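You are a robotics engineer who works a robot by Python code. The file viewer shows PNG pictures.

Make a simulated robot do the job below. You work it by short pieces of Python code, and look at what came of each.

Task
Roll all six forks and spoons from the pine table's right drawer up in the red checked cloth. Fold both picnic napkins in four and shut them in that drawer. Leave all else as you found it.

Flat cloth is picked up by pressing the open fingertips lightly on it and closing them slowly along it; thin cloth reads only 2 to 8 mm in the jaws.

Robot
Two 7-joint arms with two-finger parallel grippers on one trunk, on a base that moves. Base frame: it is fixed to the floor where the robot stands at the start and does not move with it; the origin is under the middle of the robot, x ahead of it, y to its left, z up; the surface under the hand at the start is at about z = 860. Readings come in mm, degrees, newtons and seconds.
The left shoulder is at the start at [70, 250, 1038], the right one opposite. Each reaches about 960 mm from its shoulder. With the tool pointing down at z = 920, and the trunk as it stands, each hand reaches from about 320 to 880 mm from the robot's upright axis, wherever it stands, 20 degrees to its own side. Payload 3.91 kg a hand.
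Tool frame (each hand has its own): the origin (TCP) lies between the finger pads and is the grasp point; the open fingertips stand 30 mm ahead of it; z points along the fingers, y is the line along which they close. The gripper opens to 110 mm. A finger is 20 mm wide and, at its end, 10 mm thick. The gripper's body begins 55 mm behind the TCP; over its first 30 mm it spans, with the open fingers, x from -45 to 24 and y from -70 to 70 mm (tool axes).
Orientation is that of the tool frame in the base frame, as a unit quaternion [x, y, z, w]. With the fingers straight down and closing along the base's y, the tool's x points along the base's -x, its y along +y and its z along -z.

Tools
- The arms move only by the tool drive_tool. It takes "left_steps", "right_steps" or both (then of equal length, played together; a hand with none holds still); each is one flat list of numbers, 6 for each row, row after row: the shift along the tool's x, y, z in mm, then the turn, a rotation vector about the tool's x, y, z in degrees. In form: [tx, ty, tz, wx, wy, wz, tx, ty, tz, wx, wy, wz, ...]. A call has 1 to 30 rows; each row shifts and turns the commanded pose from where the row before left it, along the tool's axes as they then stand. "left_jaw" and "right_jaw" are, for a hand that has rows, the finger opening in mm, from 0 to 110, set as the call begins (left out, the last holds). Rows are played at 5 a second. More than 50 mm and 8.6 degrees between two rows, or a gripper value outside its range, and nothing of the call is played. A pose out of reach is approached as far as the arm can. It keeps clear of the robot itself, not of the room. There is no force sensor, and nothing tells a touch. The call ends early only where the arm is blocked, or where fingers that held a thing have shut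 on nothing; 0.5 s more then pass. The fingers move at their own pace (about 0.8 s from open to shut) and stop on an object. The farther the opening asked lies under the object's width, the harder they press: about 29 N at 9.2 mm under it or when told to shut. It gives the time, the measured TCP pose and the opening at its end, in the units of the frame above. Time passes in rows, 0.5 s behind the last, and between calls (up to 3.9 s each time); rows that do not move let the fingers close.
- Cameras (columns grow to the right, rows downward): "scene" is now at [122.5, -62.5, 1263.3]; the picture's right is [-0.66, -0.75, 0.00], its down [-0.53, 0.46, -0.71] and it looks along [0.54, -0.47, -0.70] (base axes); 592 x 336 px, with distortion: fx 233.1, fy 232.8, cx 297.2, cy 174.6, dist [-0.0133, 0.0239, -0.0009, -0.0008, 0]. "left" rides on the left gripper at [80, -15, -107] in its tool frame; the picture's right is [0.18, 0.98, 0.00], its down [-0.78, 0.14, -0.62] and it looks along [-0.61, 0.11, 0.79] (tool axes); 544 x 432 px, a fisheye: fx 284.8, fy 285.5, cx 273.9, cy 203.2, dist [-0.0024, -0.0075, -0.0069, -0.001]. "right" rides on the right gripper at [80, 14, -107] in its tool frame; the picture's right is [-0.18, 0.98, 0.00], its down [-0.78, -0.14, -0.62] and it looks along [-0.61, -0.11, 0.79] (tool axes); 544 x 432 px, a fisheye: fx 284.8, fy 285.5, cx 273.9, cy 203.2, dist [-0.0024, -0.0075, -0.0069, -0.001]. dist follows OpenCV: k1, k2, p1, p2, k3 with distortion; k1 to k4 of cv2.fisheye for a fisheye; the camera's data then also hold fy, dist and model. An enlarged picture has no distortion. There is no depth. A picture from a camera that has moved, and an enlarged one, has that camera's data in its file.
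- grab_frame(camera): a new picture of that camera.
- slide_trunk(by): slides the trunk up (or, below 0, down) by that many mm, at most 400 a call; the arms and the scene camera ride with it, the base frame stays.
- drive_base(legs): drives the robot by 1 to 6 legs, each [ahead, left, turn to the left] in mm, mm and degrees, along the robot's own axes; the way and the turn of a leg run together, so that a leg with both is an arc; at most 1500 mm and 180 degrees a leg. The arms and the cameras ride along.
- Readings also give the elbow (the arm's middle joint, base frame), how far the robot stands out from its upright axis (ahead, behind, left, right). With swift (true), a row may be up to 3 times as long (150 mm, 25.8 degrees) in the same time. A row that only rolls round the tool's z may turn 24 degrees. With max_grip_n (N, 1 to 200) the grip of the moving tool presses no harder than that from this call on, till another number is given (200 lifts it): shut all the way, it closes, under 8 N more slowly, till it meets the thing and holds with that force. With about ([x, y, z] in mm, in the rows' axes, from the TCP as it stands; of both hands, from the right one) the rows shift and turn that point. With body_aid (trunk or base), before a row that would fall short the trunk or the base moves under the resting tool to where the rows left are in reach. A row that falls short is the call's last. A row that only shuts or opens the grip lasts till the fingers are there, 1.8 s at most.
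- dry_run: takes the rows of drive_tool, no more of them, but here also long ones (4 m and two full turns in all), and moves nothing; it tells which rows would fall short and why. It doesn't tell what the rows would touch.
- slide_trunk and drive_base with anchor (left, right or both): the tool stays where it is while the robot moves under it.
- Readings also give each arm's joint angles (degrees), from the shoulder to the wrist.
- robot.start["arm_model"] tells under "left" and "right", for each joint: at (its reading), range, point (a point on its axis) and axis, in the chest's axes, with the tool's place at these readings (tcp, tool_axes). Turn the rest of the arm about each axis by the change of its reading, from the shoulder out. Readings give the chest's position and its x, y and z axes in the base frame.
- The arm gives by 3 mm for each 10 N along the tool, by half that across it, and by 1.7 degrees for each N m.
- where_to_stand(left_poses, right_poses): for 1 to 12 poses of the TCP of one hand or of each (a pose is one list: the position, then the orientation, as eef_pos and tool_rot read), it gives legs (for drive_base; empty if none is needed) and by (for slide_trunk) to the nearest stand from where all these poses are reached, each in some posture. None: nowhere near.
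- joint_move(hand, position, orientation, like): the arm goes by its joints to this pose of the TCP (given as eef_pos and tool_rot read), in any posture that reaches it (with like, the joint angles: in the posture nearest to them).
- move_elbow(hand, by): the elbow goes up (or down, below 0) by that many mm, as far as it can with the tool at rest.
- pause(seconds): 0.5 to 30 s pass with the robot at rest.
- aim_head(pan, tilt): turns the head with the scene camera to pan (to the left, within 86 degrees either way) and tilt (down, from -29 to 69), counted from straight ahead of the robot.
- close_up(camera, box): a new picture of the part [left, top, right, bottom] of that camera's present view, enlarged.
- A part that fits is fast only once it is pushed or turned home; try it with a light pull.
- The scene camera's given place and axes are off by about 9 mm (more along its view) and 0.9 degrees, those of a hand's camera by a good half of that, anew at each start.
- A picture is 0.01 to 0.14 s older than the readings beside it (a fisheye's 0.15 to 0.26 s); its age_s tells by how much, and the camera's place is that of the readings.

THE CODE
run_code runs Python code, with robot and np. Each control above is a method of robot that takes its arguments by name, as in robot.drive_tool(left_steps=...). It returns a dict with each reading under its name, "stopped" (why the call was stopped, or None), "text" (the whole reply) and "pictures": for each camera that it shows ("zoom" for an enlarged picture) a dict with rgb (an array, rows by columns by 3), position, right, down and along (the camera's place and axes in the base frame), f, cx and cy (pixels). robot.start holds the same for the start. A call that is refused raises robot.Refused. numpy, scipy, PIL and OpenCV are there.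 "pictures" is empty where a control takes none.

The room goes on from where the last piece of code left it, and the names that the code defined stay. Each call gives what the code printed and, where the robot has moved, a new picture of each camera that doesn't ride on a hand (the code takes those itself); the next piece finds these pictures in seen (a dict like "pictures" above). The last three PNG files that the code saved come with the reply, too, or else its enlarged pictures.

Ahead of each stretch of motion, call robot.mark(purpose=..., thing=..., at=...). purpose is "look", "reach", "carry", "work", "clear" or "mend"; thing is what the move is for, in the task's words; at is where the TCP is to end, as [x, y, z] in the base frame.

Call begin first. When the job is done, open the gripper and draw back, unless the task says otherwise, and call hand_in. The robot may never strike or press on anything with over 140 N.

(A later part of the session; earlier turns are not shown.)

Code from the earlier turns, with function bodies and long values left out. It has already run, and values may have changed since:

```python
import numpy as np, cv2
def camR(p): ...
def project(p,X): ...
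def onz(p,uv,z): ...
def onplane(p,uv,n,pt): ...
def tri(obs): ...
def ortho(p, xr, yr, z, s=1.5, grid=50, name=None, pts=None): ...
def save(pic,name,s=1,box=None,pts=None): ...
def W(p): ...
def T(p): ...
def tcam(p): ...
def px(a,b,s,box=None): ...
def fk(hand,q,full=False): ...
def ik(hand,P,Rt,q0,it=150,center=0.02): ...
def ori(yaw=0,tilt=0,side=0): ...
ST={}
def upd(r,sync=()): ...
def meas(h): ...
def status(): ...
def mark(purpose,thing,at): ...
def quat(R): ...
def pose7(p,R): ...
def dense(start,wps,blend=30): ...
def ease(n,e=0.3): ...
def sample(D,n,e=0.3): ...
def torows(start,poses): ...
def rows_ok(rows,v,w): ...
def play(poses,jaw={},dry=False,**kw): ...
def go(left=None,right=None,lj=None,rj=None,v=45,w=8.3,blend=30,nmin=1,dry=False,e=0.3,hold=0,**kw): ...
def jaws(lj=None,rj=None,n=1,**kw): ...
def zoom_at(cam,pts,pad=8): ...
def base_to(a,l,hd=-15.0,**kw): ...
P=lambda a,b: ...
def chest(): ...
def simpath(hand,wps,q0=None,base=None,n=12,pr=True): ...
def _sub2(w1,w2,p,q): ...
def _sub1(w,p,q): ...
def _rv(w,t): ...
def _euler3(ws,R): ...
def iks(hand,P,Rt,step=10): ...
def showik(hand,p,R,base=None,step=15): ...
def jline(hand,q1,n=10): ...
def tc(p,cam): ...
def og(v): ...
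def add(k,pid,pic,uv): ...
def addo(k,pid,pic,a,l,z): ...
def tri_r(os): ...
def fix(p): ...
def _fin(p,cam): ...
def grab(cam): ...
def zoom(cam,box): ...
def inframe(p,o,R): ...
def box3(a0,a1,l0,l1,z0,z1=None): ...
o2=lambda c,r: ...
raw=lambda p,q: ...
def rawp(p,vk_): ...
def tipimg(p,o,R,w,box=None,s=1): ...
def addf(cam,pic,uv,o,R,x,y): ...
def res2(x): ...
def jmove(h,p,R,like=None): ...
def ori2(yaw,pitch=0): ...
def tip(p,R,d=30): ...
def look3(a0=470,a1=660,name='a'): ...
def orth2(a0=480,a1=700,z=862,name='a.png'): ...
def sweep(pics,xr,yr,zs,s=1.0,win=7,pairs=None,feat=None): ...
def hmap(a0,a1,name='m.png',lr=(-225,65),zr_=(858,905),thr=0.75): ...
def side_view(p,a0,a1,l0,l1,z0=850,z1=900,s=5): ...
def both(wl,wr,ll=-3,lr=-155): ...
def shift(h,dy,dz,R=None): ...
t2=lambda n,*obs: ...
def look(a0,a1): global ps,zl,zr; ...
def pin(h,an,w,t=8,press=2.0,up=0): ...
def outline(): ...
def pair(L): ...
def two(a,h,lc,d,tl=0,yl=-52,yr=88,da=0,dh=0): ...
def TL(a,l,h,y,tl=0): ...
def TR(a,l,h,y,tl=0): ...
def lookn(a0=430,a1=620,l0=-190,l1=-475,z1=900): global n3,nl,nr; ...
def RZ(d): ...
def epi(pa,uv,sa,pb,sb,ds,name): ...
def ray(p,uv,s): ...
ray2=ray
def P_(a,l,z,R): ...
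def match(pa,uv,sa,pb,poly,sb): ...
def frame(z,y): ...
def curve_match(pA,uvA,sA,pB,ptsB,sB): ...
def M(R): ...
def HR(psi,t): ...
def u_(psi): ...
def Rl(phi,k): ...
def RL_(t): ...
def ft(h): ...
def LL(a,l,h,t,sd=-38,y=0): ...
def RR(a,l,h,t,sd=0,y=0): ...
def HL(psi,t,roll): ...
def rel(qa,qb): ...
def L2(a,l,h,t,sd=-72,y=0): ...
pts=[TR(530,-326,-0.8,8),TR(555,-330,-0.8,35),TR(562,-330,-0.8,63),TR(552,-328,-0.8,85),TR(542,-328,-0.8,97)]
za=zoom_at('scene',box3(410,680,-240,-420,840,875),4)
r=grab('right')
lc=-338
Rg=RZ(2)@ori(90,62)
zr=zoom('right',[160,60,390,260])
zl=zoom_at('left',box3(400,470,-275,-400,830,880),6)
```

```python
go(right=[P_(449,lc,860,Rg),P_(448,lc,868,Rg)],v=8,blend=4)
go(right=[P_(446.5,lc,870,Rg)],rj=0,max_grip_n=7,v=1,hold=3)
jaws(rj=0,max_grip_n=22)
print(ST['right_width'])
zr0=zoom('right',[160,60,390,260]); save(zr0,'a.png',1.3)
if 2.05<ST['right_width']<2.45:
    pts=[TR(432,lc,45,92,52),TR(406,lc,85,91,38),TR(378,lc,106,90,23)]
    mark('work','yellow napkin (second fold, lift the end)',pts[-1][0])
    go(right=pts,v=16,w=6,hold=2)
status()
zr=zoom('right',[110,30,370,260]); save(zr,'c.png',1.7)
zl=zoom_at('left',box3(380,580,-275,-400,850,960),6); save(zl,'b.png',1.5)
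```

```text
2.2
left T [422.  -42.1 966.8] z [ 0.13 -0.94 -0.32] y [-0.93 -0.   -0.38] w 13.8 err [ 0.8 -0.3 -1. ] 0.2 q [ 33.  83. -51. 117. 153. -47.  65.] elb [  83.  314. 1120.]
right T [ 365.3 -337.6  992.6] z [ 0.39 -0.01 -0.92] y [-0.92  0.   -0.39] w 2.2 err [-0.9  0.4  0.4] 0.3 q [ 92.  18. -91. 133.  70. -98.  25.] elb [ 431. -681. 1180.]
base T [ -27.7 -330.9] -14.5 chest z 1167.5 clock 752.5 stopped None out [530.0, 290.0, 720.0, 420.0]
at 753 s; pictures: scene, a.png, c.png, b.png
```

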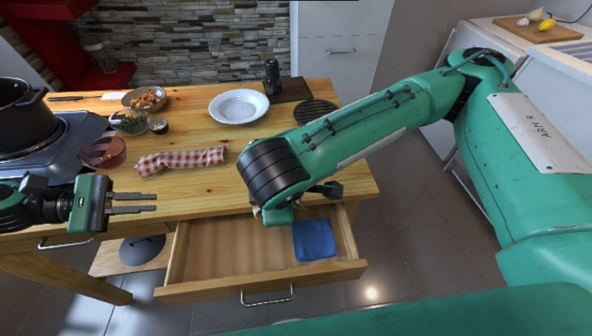

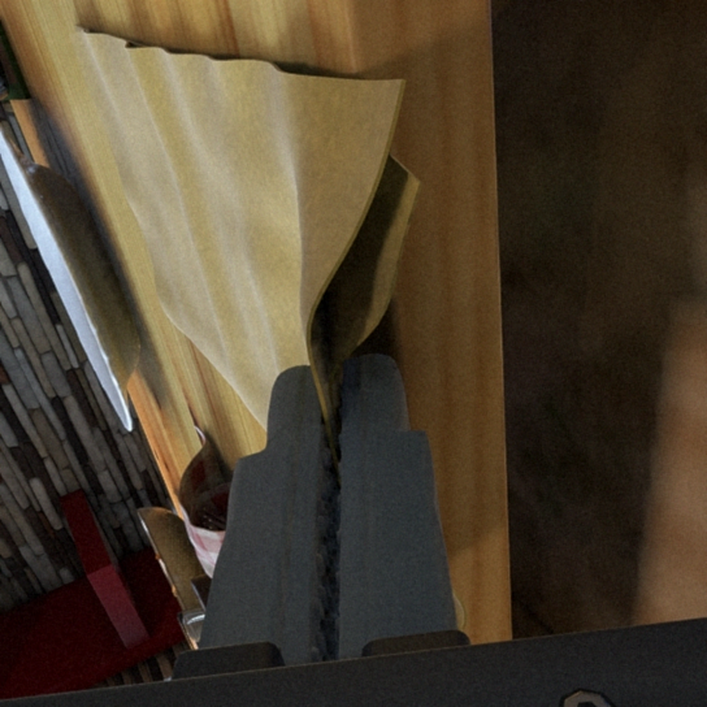

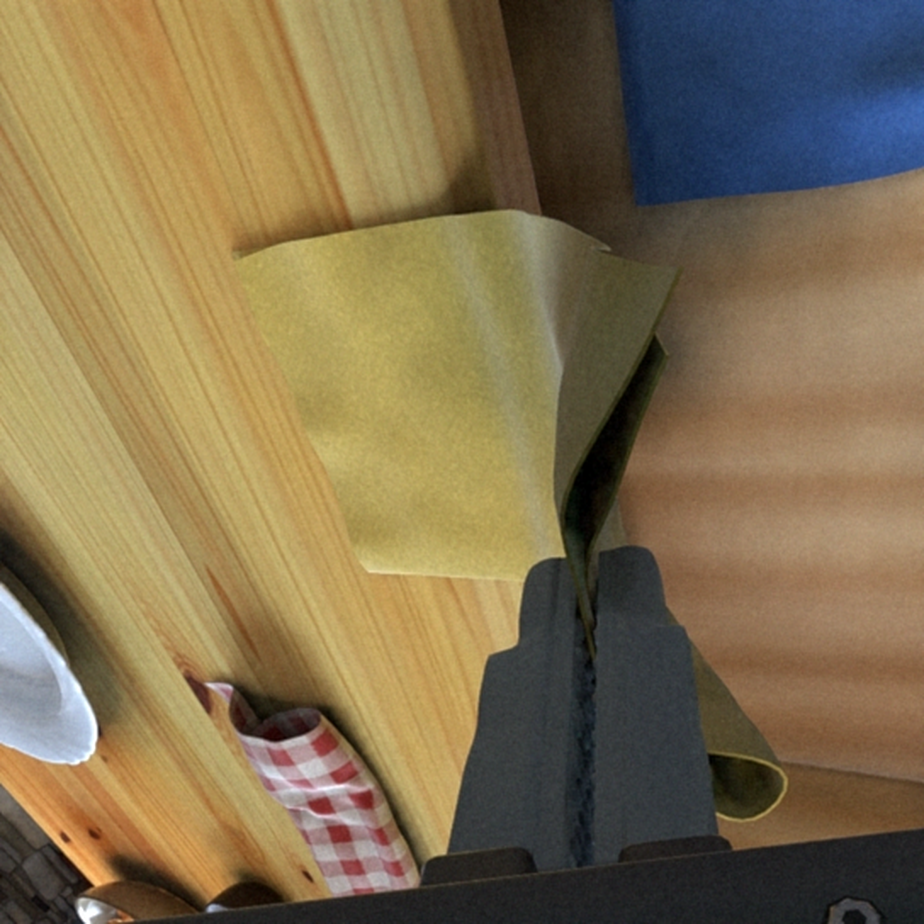

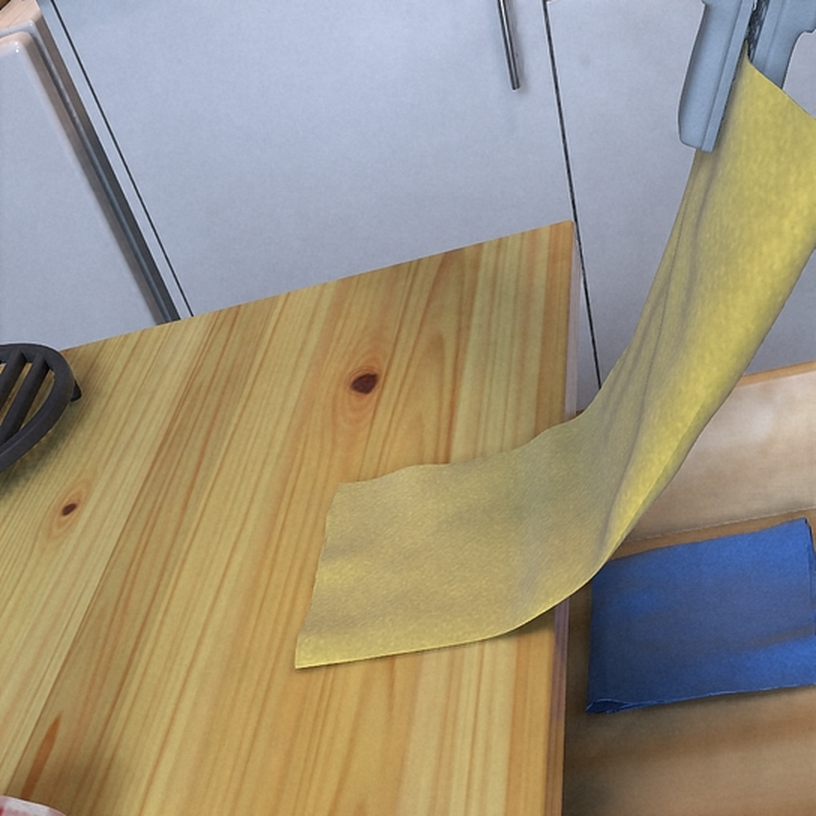

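```python
def farend(pic,a,b,m,s=1.7):
    FR=onz(pic,px(*a,s),861); FL=onz(pic,px(*b,s),862); FM=onz(pic,px(*m,s),861)
    fa=(FR[0]+FL[0]+2*FM[0])/4; fl_=(FR[1]+FL[1])/2; yw=90+np.degrees(np.arctan2(-(FL[0]-FR[0]),FL[1]-FR[1]))
    print(FR.round(1),FM.round(1),FL.round(1),round(fa,1),round(fl_,1),round(yw,1)); return fa,fl_,yw
fa,fl_,yw=farend(zr,(236,261),(369,572),(300,420))
print(onz(zr,px(400,222,1.7),861).round(1),onz(zr,px(470,576,1.7),863).round(1))
p,Rm=meas('right')[:2]
o,d=ray2(zr,(595,660),1.7); o=Rm.T@(o-p); d=Rm.T@d; print('hem in tool',(o+d*(0-o[0])/d[0]).round(1))
mark('work','yellow napkin (second fold)',TR(fa-22,fl_,18,yw,-52)[0])
if 535<fa<548:
    go(right=[TR(405,-337,110,90,10),TR(440,-336,104,90,-2)],v=18,w=6,hold=1)
    zr=zoom('right',[110,30,370,260]); save(zr,'c.png',1.7)
    zl=zoom_at('left',box3(380,580,-275,-400,850,960),6); save(zl,'b.png',1.5)
status()
```

```text
[ 542.4 -390.   861. ] [ 543.5 -337.2  861. ] [ 539.5 -273.6  862. ] 542.2 -331.8 91.4
[ 474.  -393.1  861. ] [ 488.3 -275.2  863. ]
hem in tool [ 0.  -0.3  9.8]
left T [422.  -42.1 966.8] z [ 0.13 -0.94 -0.32] y [-0.93 -0.   -0.38] w 13.8 err [ 0.8 -0.3 -1. ] 0.2 q [ 33.  83. -51. 117. 153. -47.  65.] elb [  83.  314. 1121.]
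right T [ 440.2 -335.6  993. ] z [-0.03  0.   -1.  ] y [-1.    0.    0.03] w 2.2 err [-0.9  0.4  0.4] 0.2 q [ 88.  21. -85. 111.  91. -95.   0.] elb [ 423. -707. 1154.]
base T [ -27.7 -330.9] -14.5 chest z 1167.5 clock 754.2 stopped None out [530.0, 290.0, 720.0, 440.0]
at 754 s; pictures: scene, c.png, b.png
```

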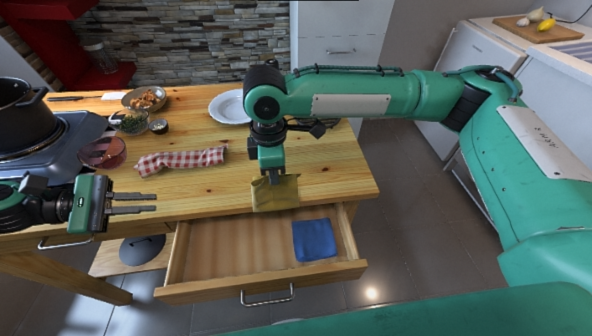

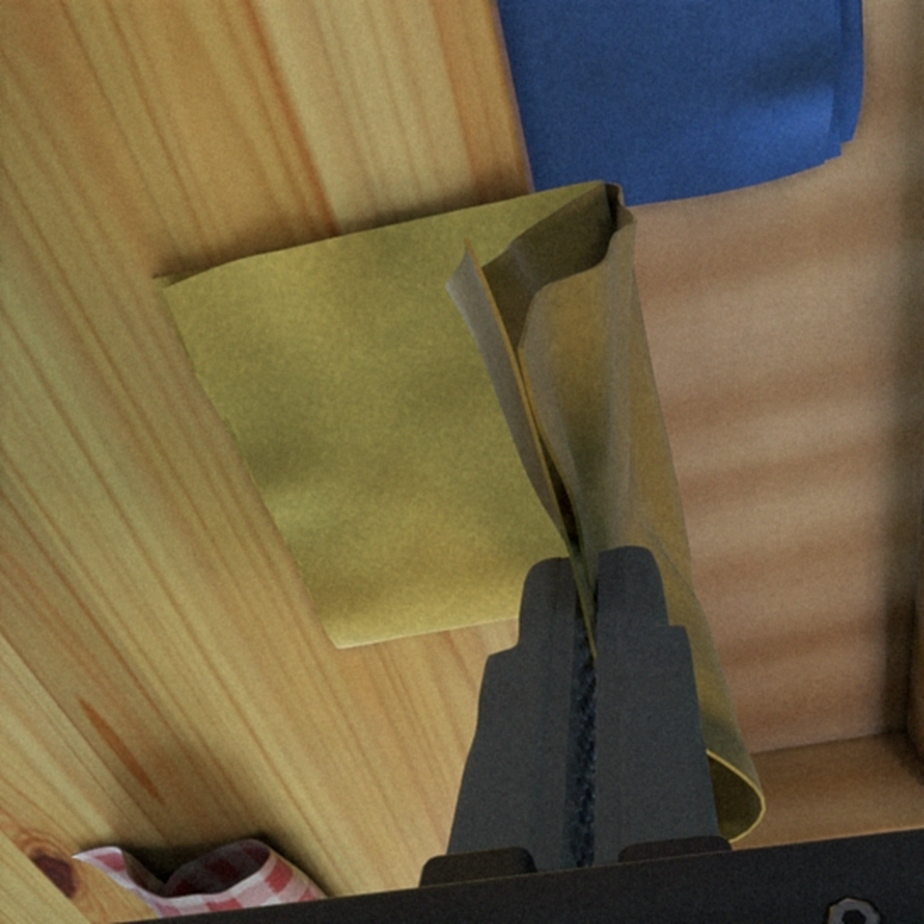

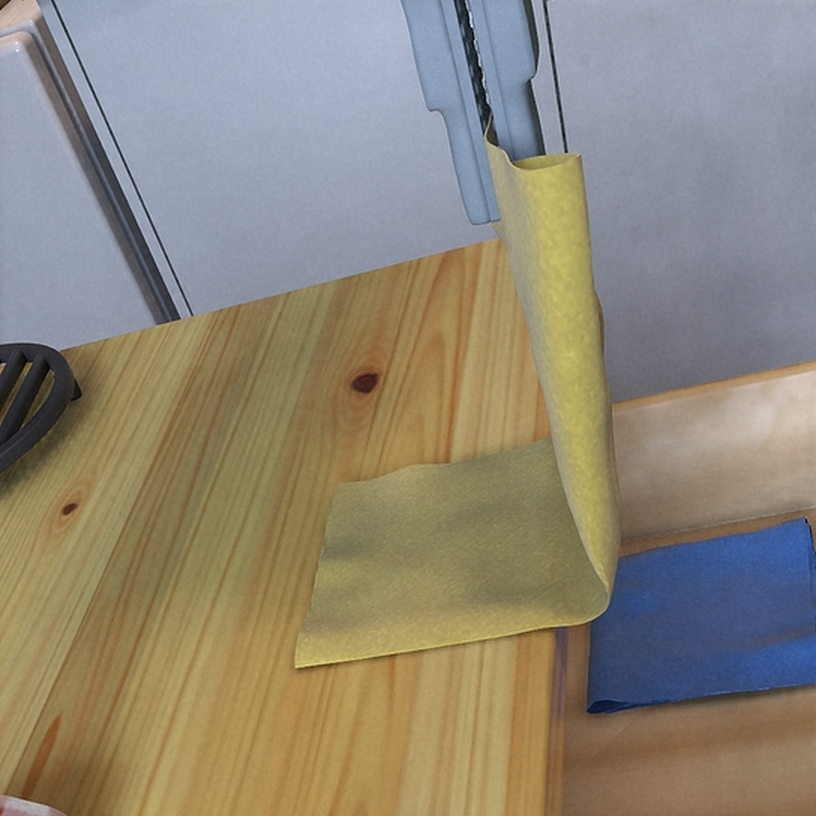

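```python
pts=[TR(484,-333,78,90.5,-28),TR(509,-331,44,91,-45),TR(520,-330,18,91,-52)]
go(right=pts,v=16,w=6,hold=2)
status()
zr=zoom('right',[110,30,390,260]); save(zr,'c.png',1.6)
z0=zoom_at('scene',box3(410,560,-260,-410,850,900),6); save(z0,'a.png',1.8)
zl=zoom_at('left',box3(400,570,-265,-400,850,900),6); save(zl,'b.png',1.5)
```

```text
left T [421.8 -42.3 966.9] z [ 0.13 -0.94 -0.32] y [-0.93 -0.   -0.38] w 13.8 err [ 0.7 -0.5 -0.9] 0.2 q [ 33.  83. -51. 117. 153. -47.  65.] elb [  83.  314. 1120.]
right T [ 542.4 -330.   894.8] z [-0.79 -0.   -0.62] y [-0.62 -0.01  0.79] w 2.2 err [-1.3  0.  -0.3] 0.3 q [  80.    5.  -97.   53.  126. -112.  -38.] elb [ 437. -592. 1094.]
base T [ -27.7 -330.9] -14.5 chest z 1165.7 clock 757.6 stopped None out [790.0, 290.0, 720.0, 340.0]
at 758 s; pictures: scene, c.png, a.png, b.png
```

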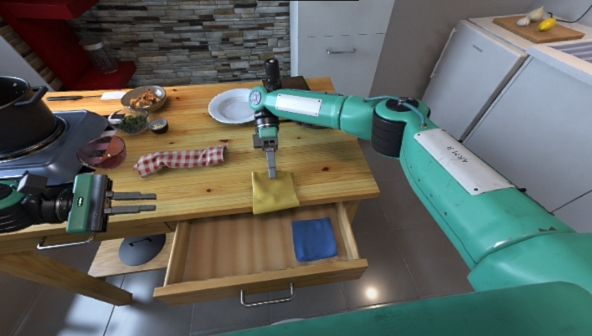

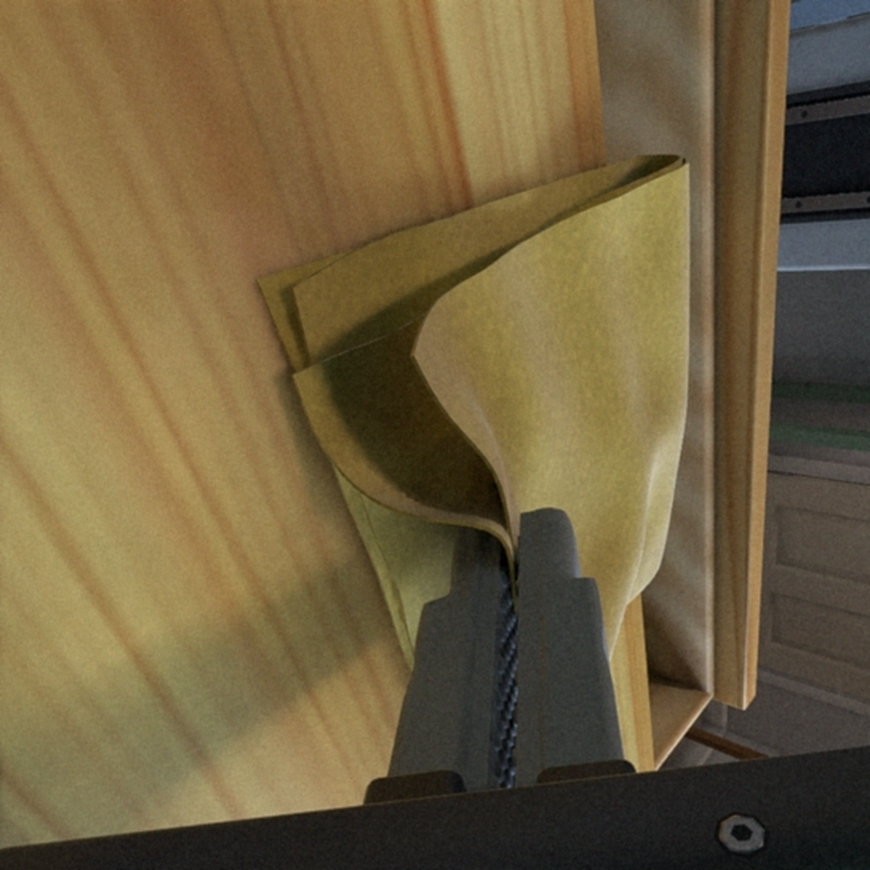

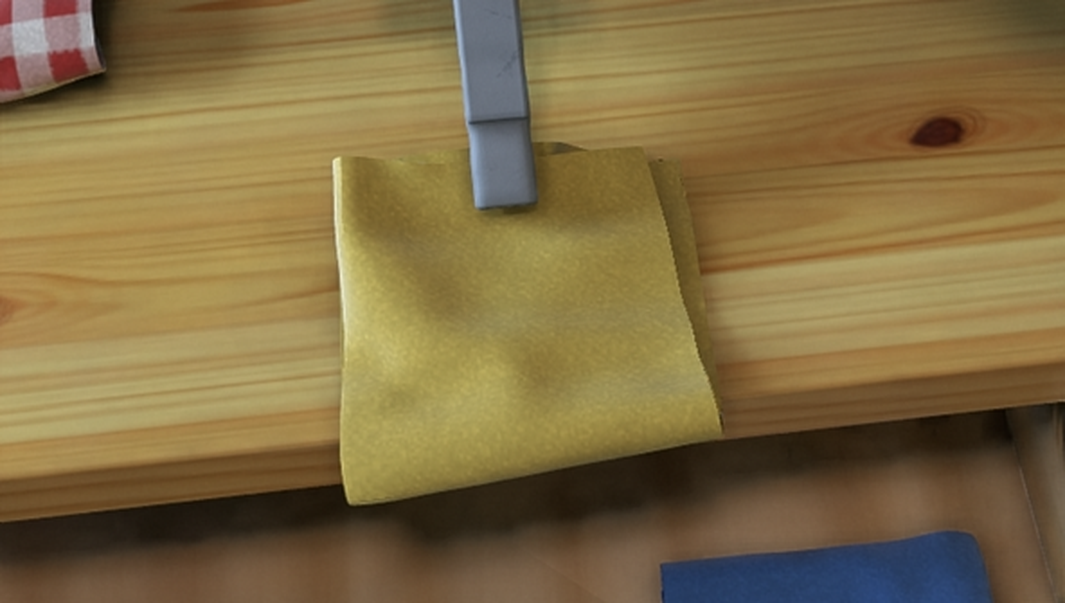

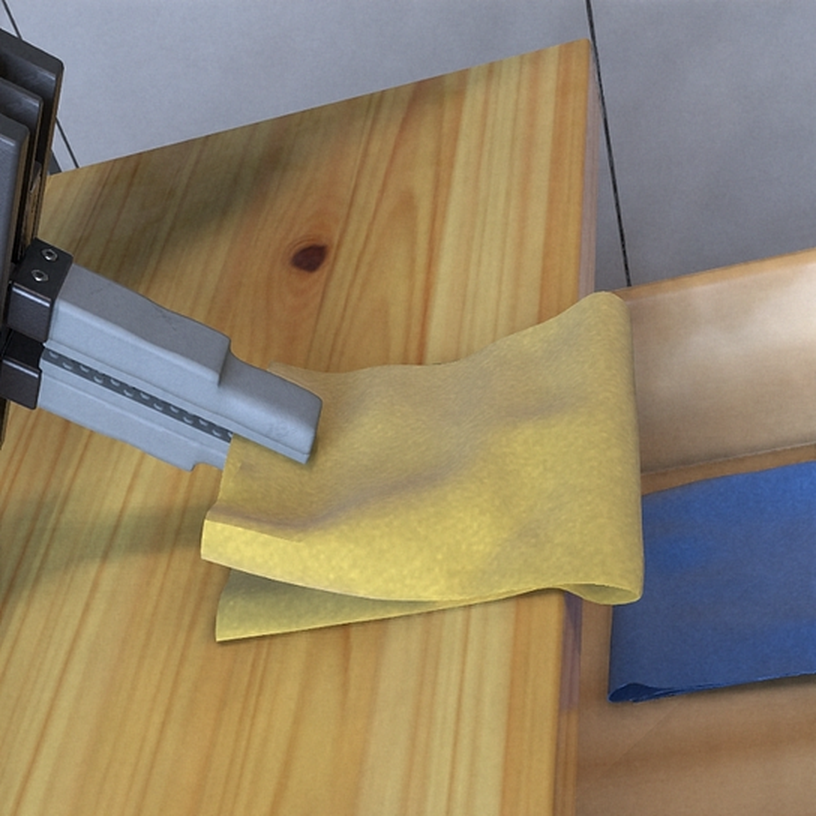

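```python
go(right=[TR(519,-334.5,18,90,-52)],v=5)
mark('clear','yellow napkin (second fold)',TR(555,-334,60,90,-25)[0])
jaws(rj=13)
go(right=[TR(540,-334.5,19,90,-50),TR(556,-334.5,24,90,-47),TR(560,-334,55,90,-32),TR(500,-333,80,90,-2)],v=20,w=7,blend=15,hold=2)
status()
zr=zoom('right',[110,30,390,260]); save(zr,'c.png',1.6)
z0=zoom_at('scene',box3(410,560,-260,-410,850,900),6); save(z0,'a.png',1.8)
zl=zoom_at('left',box3(400,570,-265,-400,850,900),6); save(zl,'b.png',1.5)
```

```text
left T [422.1 -42.2 966.7] z [ 0.13 -0.94 -0.32] y [-0.93 -0.   -0.38] w 13.8 err [ 0.9 -0.4 -1.1] 0.3 q [ 33.  83. -51. 117. 153. -47.  65.] elb [  83.  314. 1120.]
right T [ 500.5 -333.7  968.4] z [-0.04 -0.   -1.  ] y [-1.   -0.    0.04] w 13.1 err [-0.5 -0.7 -0.2] 0.2 q [  98.   19. -100.  101.   98.  -82.  -10.] elb [ 425. -693. 1215.]
base T [ -27.7 -330.9] -14.5 chest z 1166.0 clock 761.3 stopped None out [590.0, 290.0, 720.0, 430.0]
at 761 s; pictures: scene, c.png, a.png, b.png
```

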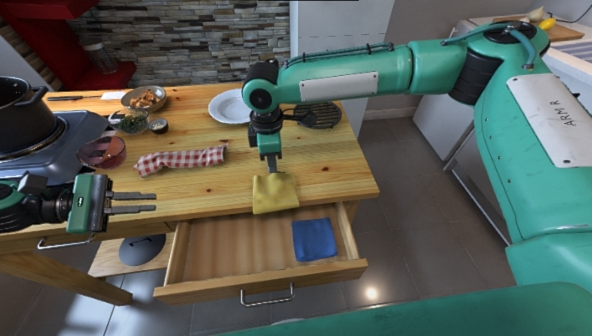

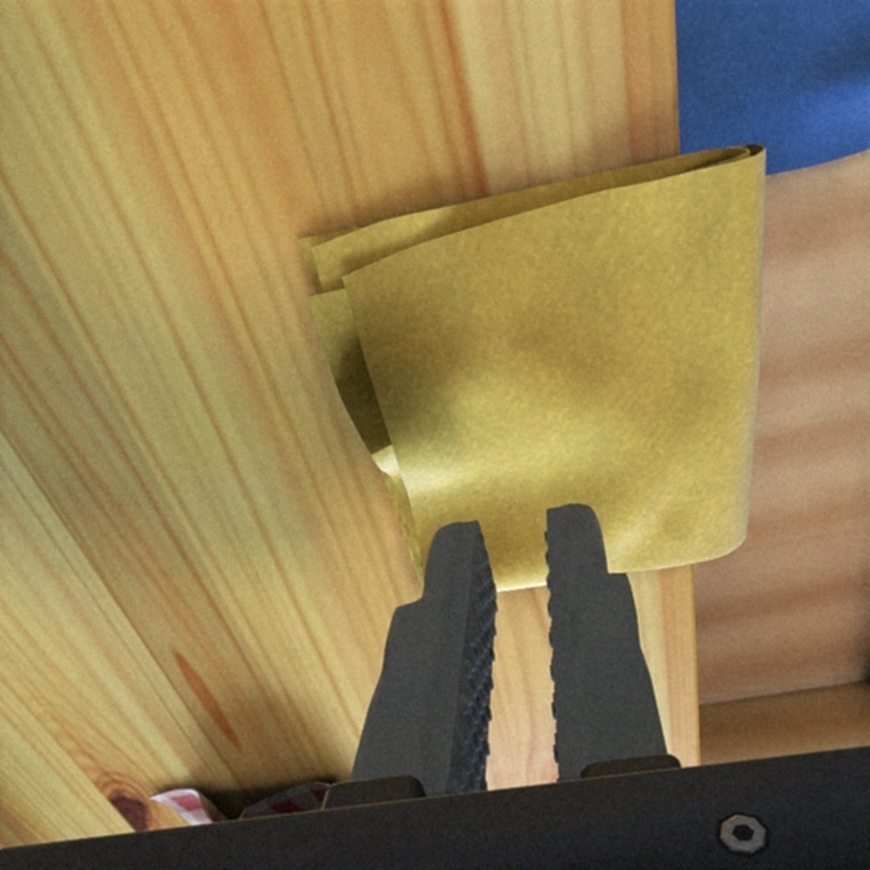

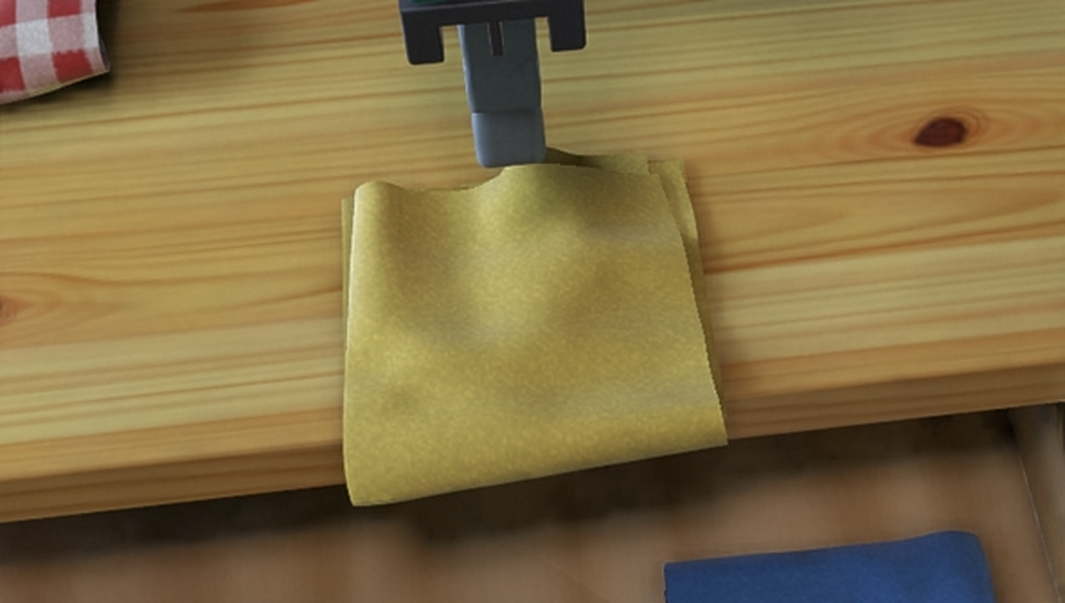

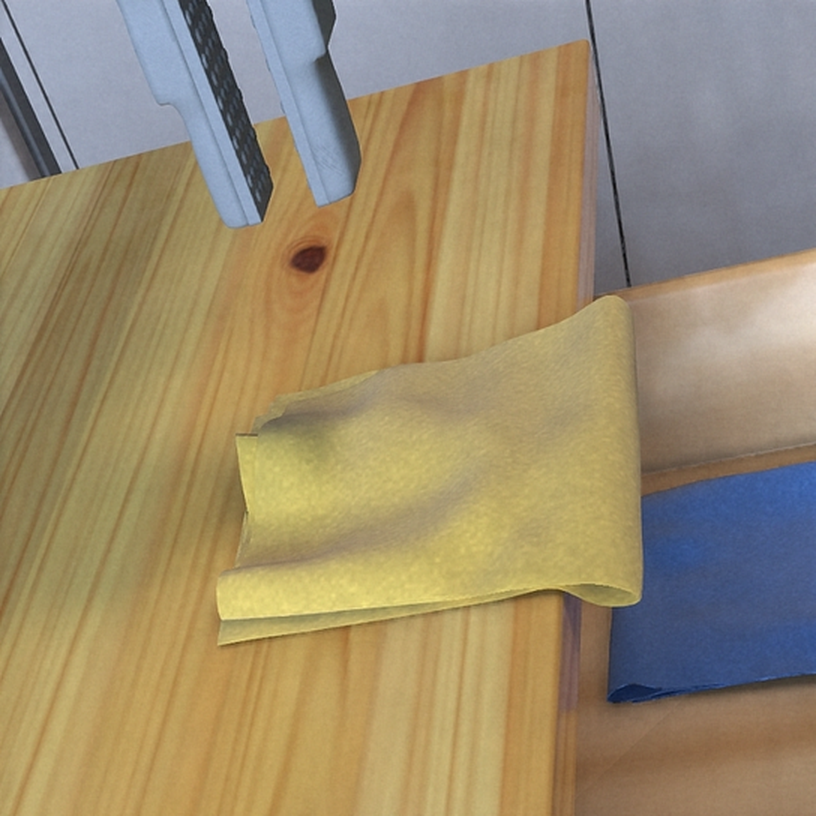

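```python
CL=t2('creaseL',(z0,(352,503),1.8),(zr,(746,545),1.6)); CR=t2('creaseR',(z0,(726,442),1.8),(zr,(765,150),1.6))
lc=-328; Rg=RZ(1)@ori(90,62)
mark('reach','yellow napkin (crease)',P_(451,lc,877,Rg)[0])
go(right=[TR(450,-330,55,91,30),P_(419,lc,876,RZ(1)@ori(90,58)),P_(423,lc,857,Rg)],rj=46,v=35,w=8.3,blend=15)
go(right=[P_(449,lc,857,Rg),P_(451,lc,868,Rg),P_(452.5,lc,876,Rg)],v=10,blend=5)
zr0=zoom('right',[160,60,390,260]); save(zr0,'a.png',1.3)
go(right=[P_(453,lc,877,Rg)],rj=0,max_grip_n=29,v=1,hold=3)
status()
zr=zoom('right',[160,60,390,260]); save(zr,'c.png',1.5)
zl=zoom_at('left',box3(410,500,-275,-400,850,900),6); save(zl,'b.png',1.5)
```

```text
creaseL [ 424.4 -272.2  855.7] [0.7, 0.7]
creaseR [ 425.3 -391.6  865.6] [0.8, 0.8]
left T [421.9 -42.1 966.8] z [ 0.13 -0.94 -0.32] y [-0.93 -0.   -0.38] w 13.8 err [ 0.7 -0.3 -1. ] 0.2 q [ 33.  83. -51. 117. 153. -47.  65.] elb [  83.  314. 1119.]
right T [ 425.2 -328.6  891.5] z [ 0.88  0.01 -0.47] y [-0.47 -0.01 -0.88] w 8.2 err [-1.3 -0.2  0.4] 0.3 q [  96.    1. -129.  128.   25. -103.   50.] elb [ 442. -572. 1193.]
base T [ -27.7 -330.9] -14.5 chest z 1165.5 clock 766.7 stopped None out [550.0, 290.0, 720.0, 330.0]
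at 767 s; pictures: scene, a.png, c.png, b.png
```

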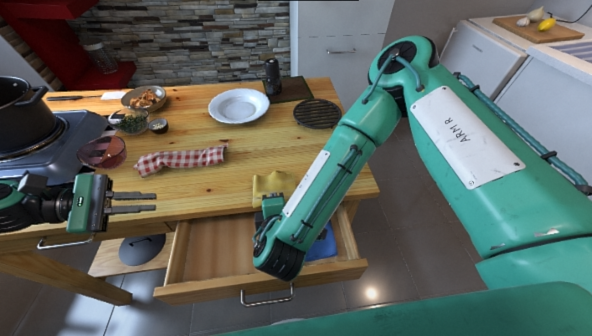

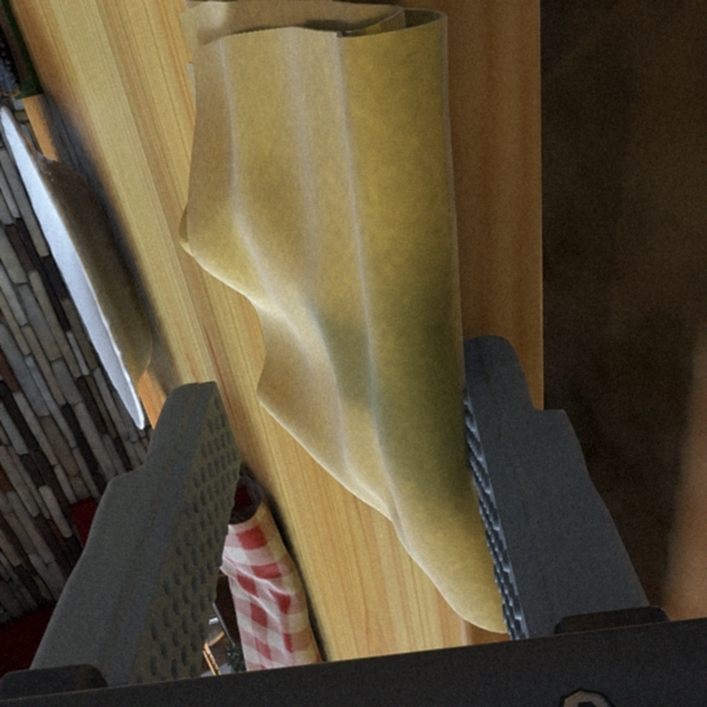

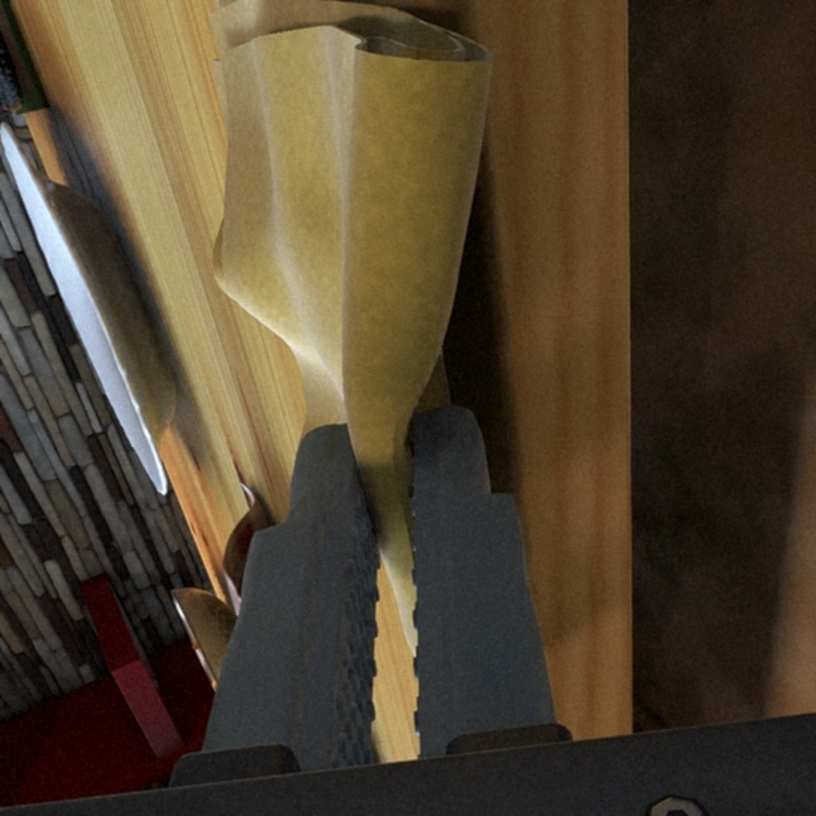

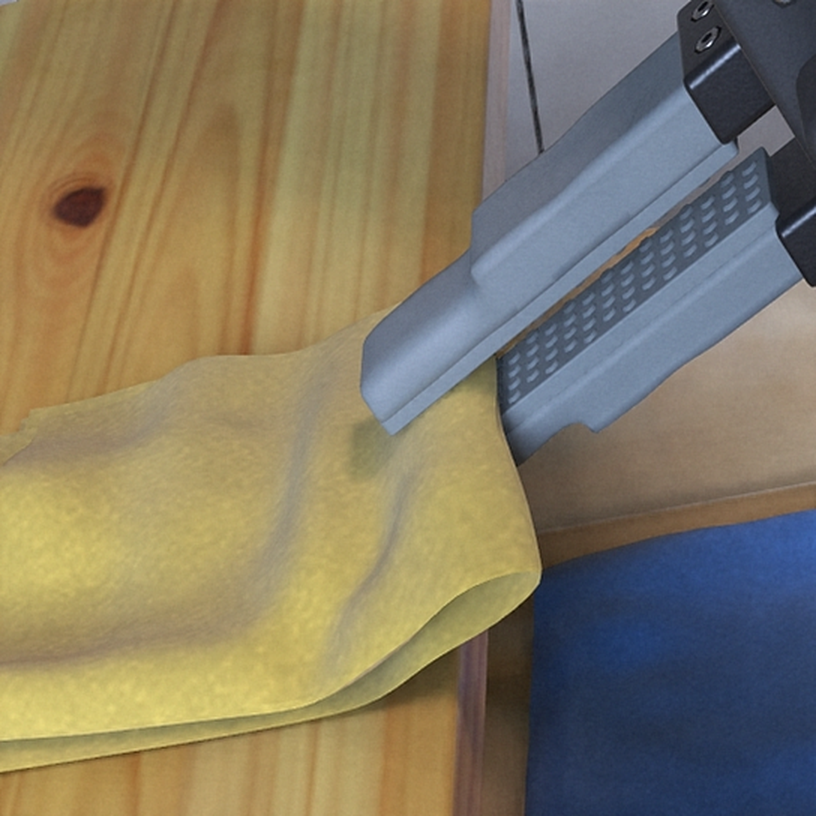

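```python
for i in range(4):
    upd(robot.pause(seconds=3)); print(ST['clock'],ST['right_width'])
    if ST['right_width']<4: break
zr=zoom('right',[160,60,390,260]); save(zr,'c.png',1.5)
```

```text
769.7 8.2
772.7 8.2
775.7 8.2
778.7 8.2
at 779 s; pictures: scene, c.png
```

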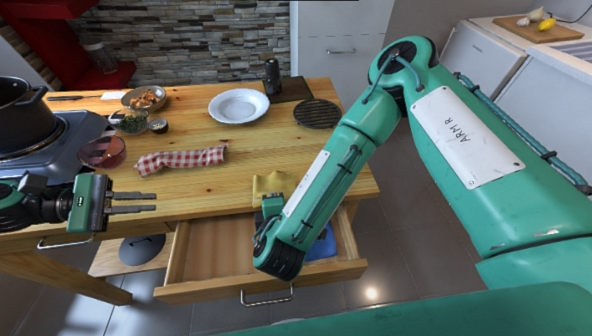

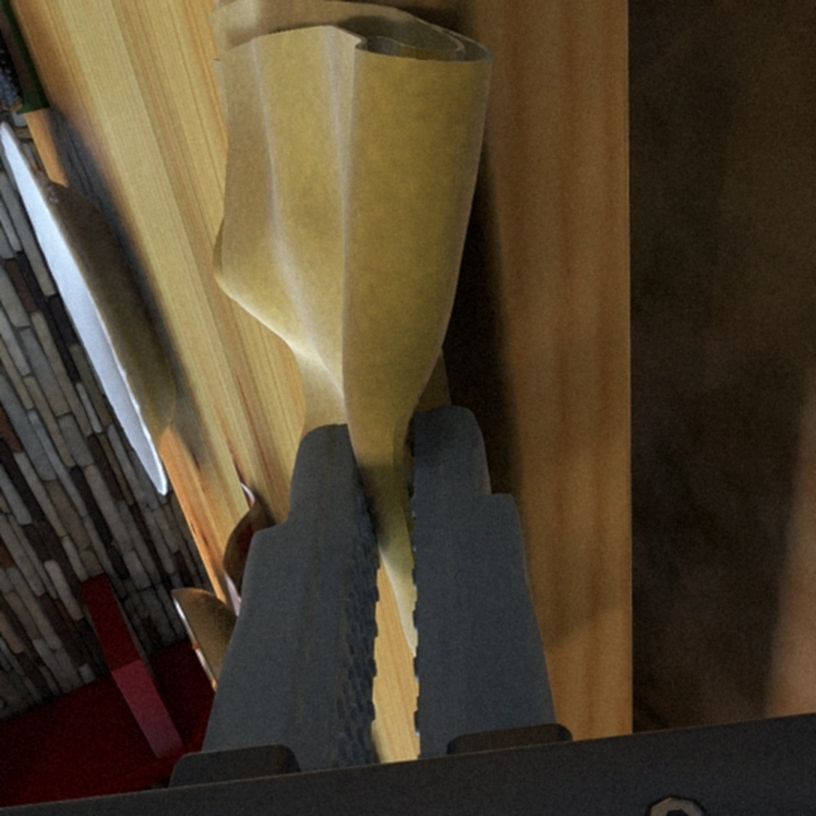

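```python
Rg2=RZ(1)@ori(90,42)
mark('mend','yellow napkin (close flat on the crease)',P_(453,lc,875,Rg2)[0])
go(right=[P_(453,lc,876,Rg2)],rj=18,v=5,w=5)
go(right=[P_(453.5,lc,875,Rg2)],rj=0,v=1,hold=2)
status()
zr=zoom('right',[160,60,390,260]); save(zr,'c.png',1.5)
zl=zoom_at('left',box3(410,500,-275,-400,850,900),6); save(zl,'b.png',1.5)
```

```text
left T [421.9 -42.1 966.8] z [ 0.13 -0.94 -0.32] y [-0.93 -0.   -0.38] w 13.8 err [ 0.7 -0.3 -1. ] 0.2 q [ 33.  83. -51. 117. 153. -47.  65.] elb [  83.  314. 1119.]
right T [ 432.5 -328.   897.7] z [ 0.67  0.01 -0.74] y [-0.74 -0.01 -0.67] w 2.9 err [-0.9  0.3  0.4] 0.4 q [  99.    9. -120.  127.   43.  -85.   38.] elb [ 437. -627. 1218.]
base T [ -27.7 -330.9] -14.5 chest z 1165.6 clock 781.5 stopped None out [540.0, 290.0, 720.0, 380.0]
at 782 s; pictures: scene, c.png, b.png
```

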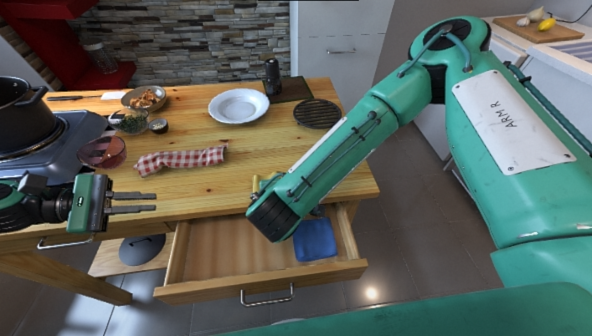

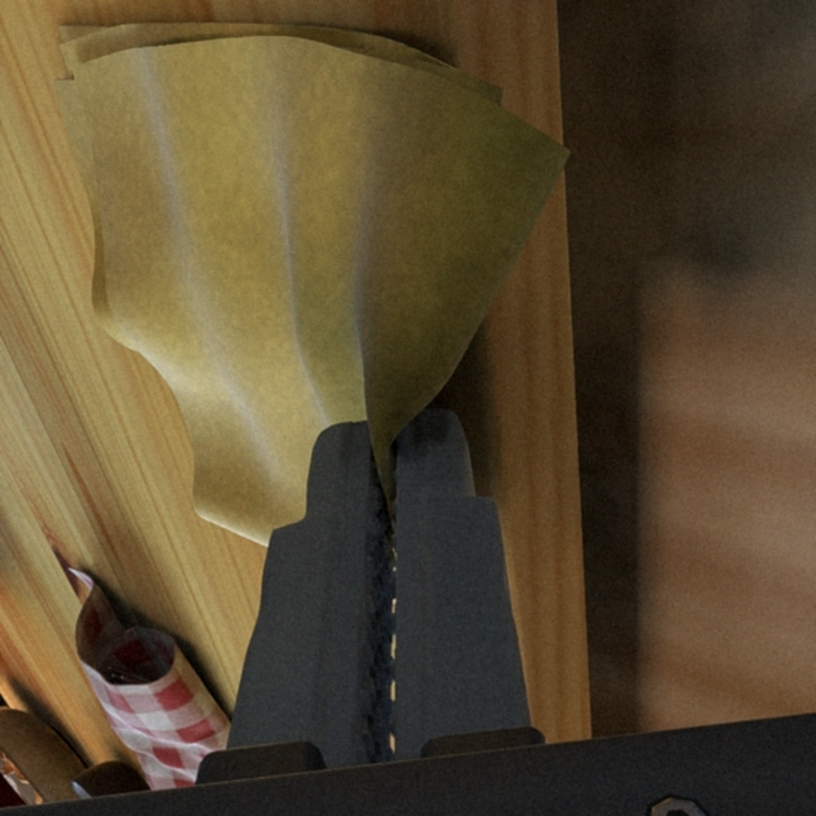

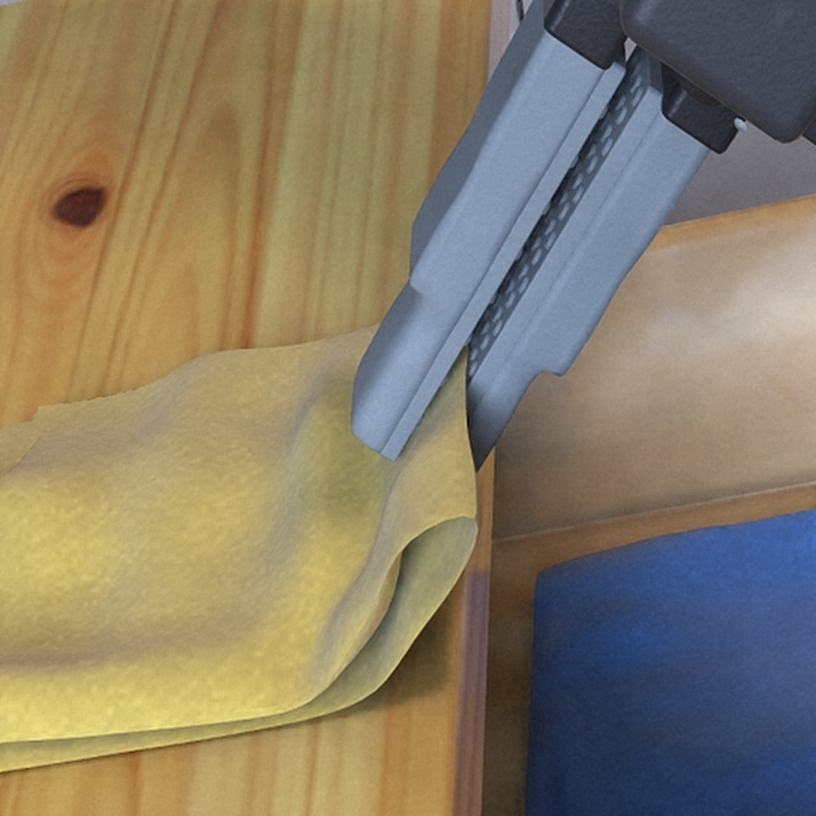

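```python
mark('carry','yellow napkin',P_(372,-202,748,ori(0,0,-30))[0])
go(left=[L2(412,-30,105,18,-70),L2(398,10,115,14,-70),L2(385,50,125,10,-70)],right=[TR(442,lc,52,91,34),TR(426,lc,96,90,18),TR(412,lc,122,84,6)],v=18,w=6,hold=2)
status()
zr=zoom('right',[160,40,390,260]); save(zr,'c.png',1.5)
zl=zoom_at('left',box3(380,470,-265,-400,860,1010),4); save(zl,'b.png',1.5)
z0=zoom_at('scene',box3(390,450,-255,-410,860,1000),6); save(z0,'a.png',1.6)
```

```text
left T [383.7  78.1 997.5] z [ 0.07 -0.94 -0.34] y [-0.98 -0.   -0.18] w 13.8 err [ 0.5 -0.1 -0.9] 0.5 q [ 46.  96. -66. 109. 164. -67.  65.] elb [  25.  318. 1190.]
right T [ 408.  -327.8 1010.6] z [ 0.1  -0.   -0.99] y [-0.99  0.1  -0.1 ] w 2.9 err [-0.8  0.2  0.2] 0.0 q [ 106.   19. -100.  119.   95.  -80.   15.] elb [ 415. -693. 1266.]
base T [ -27.7 -330.9] -14.5 chest z 1166.3 clock 784.0 stopped None out [510.0, 290.0, 720.0, 430.0]
at 785 s; pictures: scene, c.png, b.png, a.png
```

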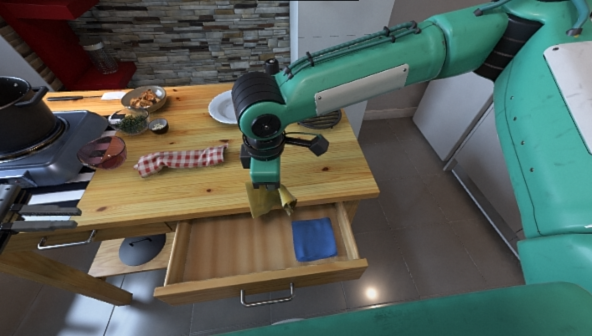

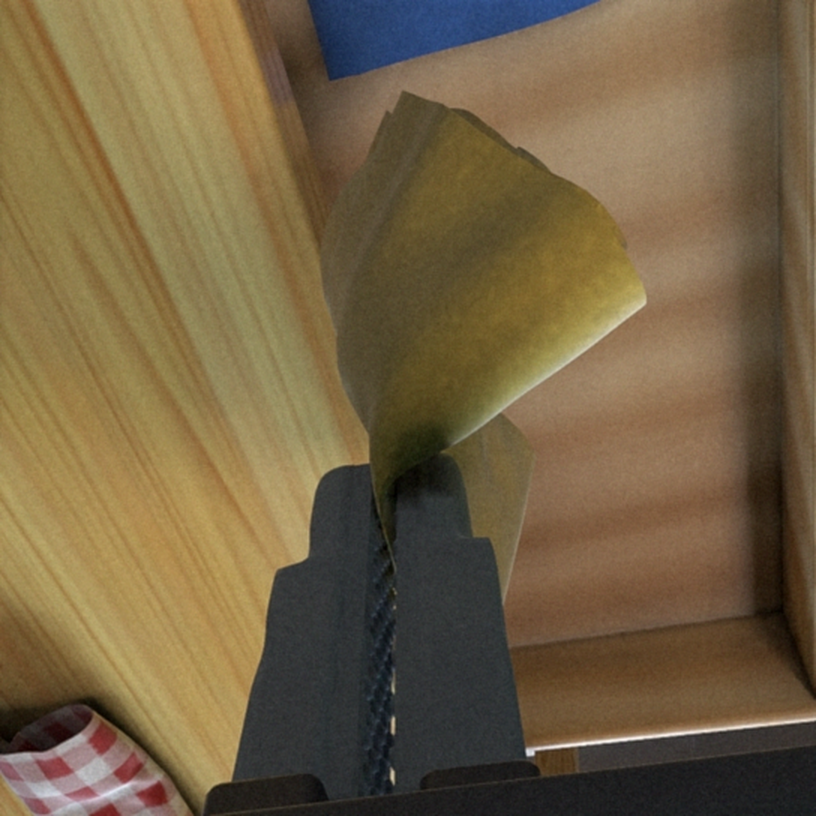

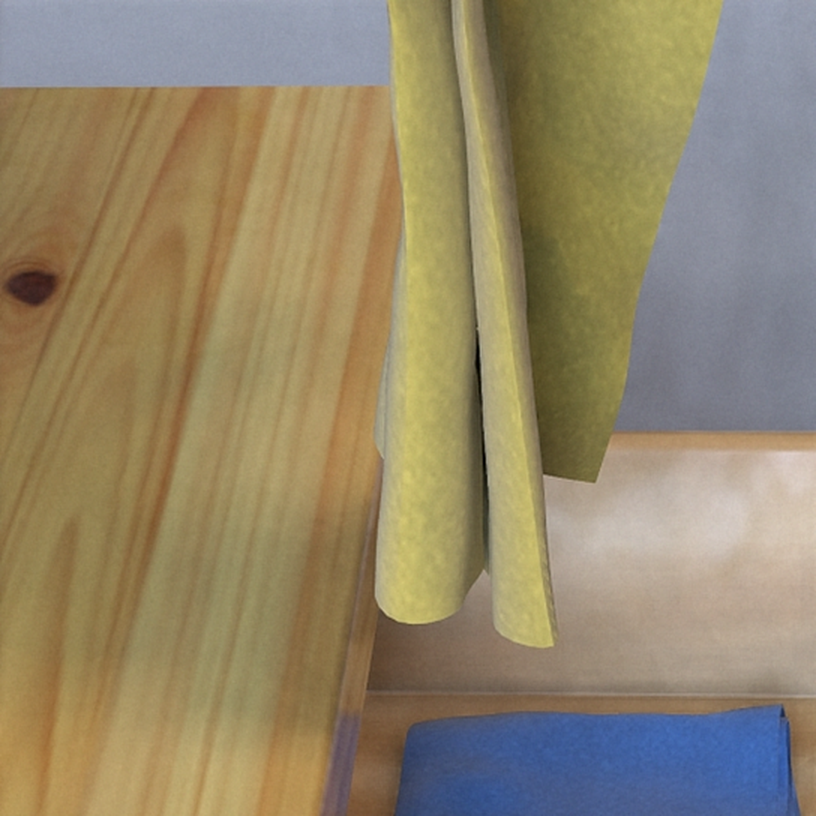

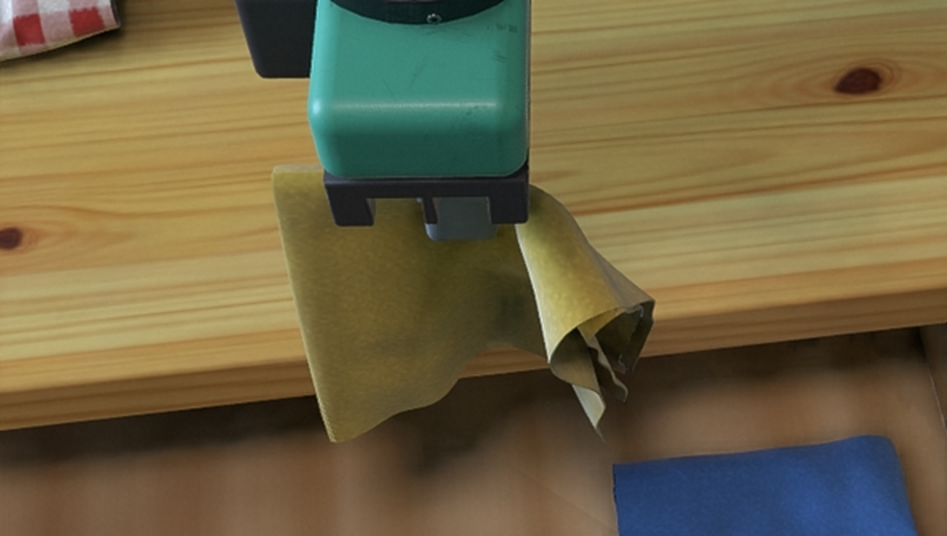

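```python
A=378
carry=[P_(388,-272,975,ori(50,2,4)),P_(A,-198,940,ori(10,0,14)),P_(A,-156,875,ori(0,0,24)),P_(A,-156,846,ori(0,0,26))]
lay=[P_(A,-182,820,ori(0,0,27)),P_(A,-226,792,ori(0,0,28)),P_(A,-272,766,ori(0,0,29)),P_(A,-314,748,ori(0,0,30))]
go(right=carry+lay,dry=True)
mark('carry','yellow napkin',lay[-1][0])
go(right=carry,v=32,w=8,hold=2)
status()
zl=zoom_at('left',box3(300,450,-80,-230,730,860),4); save(zl,'b.png',1.5)
z0=zoom_at('scene',box3(300,450,-70,-260,730,860),6); save(z0,'a.png',1.6)
r=grab('right'); save(r,'r.png',1.6)
```

```text
DRY every row is in reach
left T [383.4  77.9 997.5] z [ 0.06 -0.94 -0.34] y [-0.98 -0.   -0.18] w 13.8 err [ 0.2 -0.3 -0.9] 0.5 q [ 46.  96. -65. 109. 164. -67.  65.] elb [  24.  318. 1187.]
right T [ 376.7 -169.7  872.7] z [-0.    0.44 -0.9 ] y [0.   0.9  0.44] w 2.9 err [-1.3 -0.5 -0.3] 0.2 q [  87.    7. -106.  109.   74.  -51.  108.] elb [ 442. -607. 1139.]
base T [ -27.7 -330.9] -14.5 chest z 1162.5 clock 789.1 stopped None out [540.0, 290.0, 720.0, 350.0]
at 789 s; pictures: scene, b.png, a.png, r.png
```

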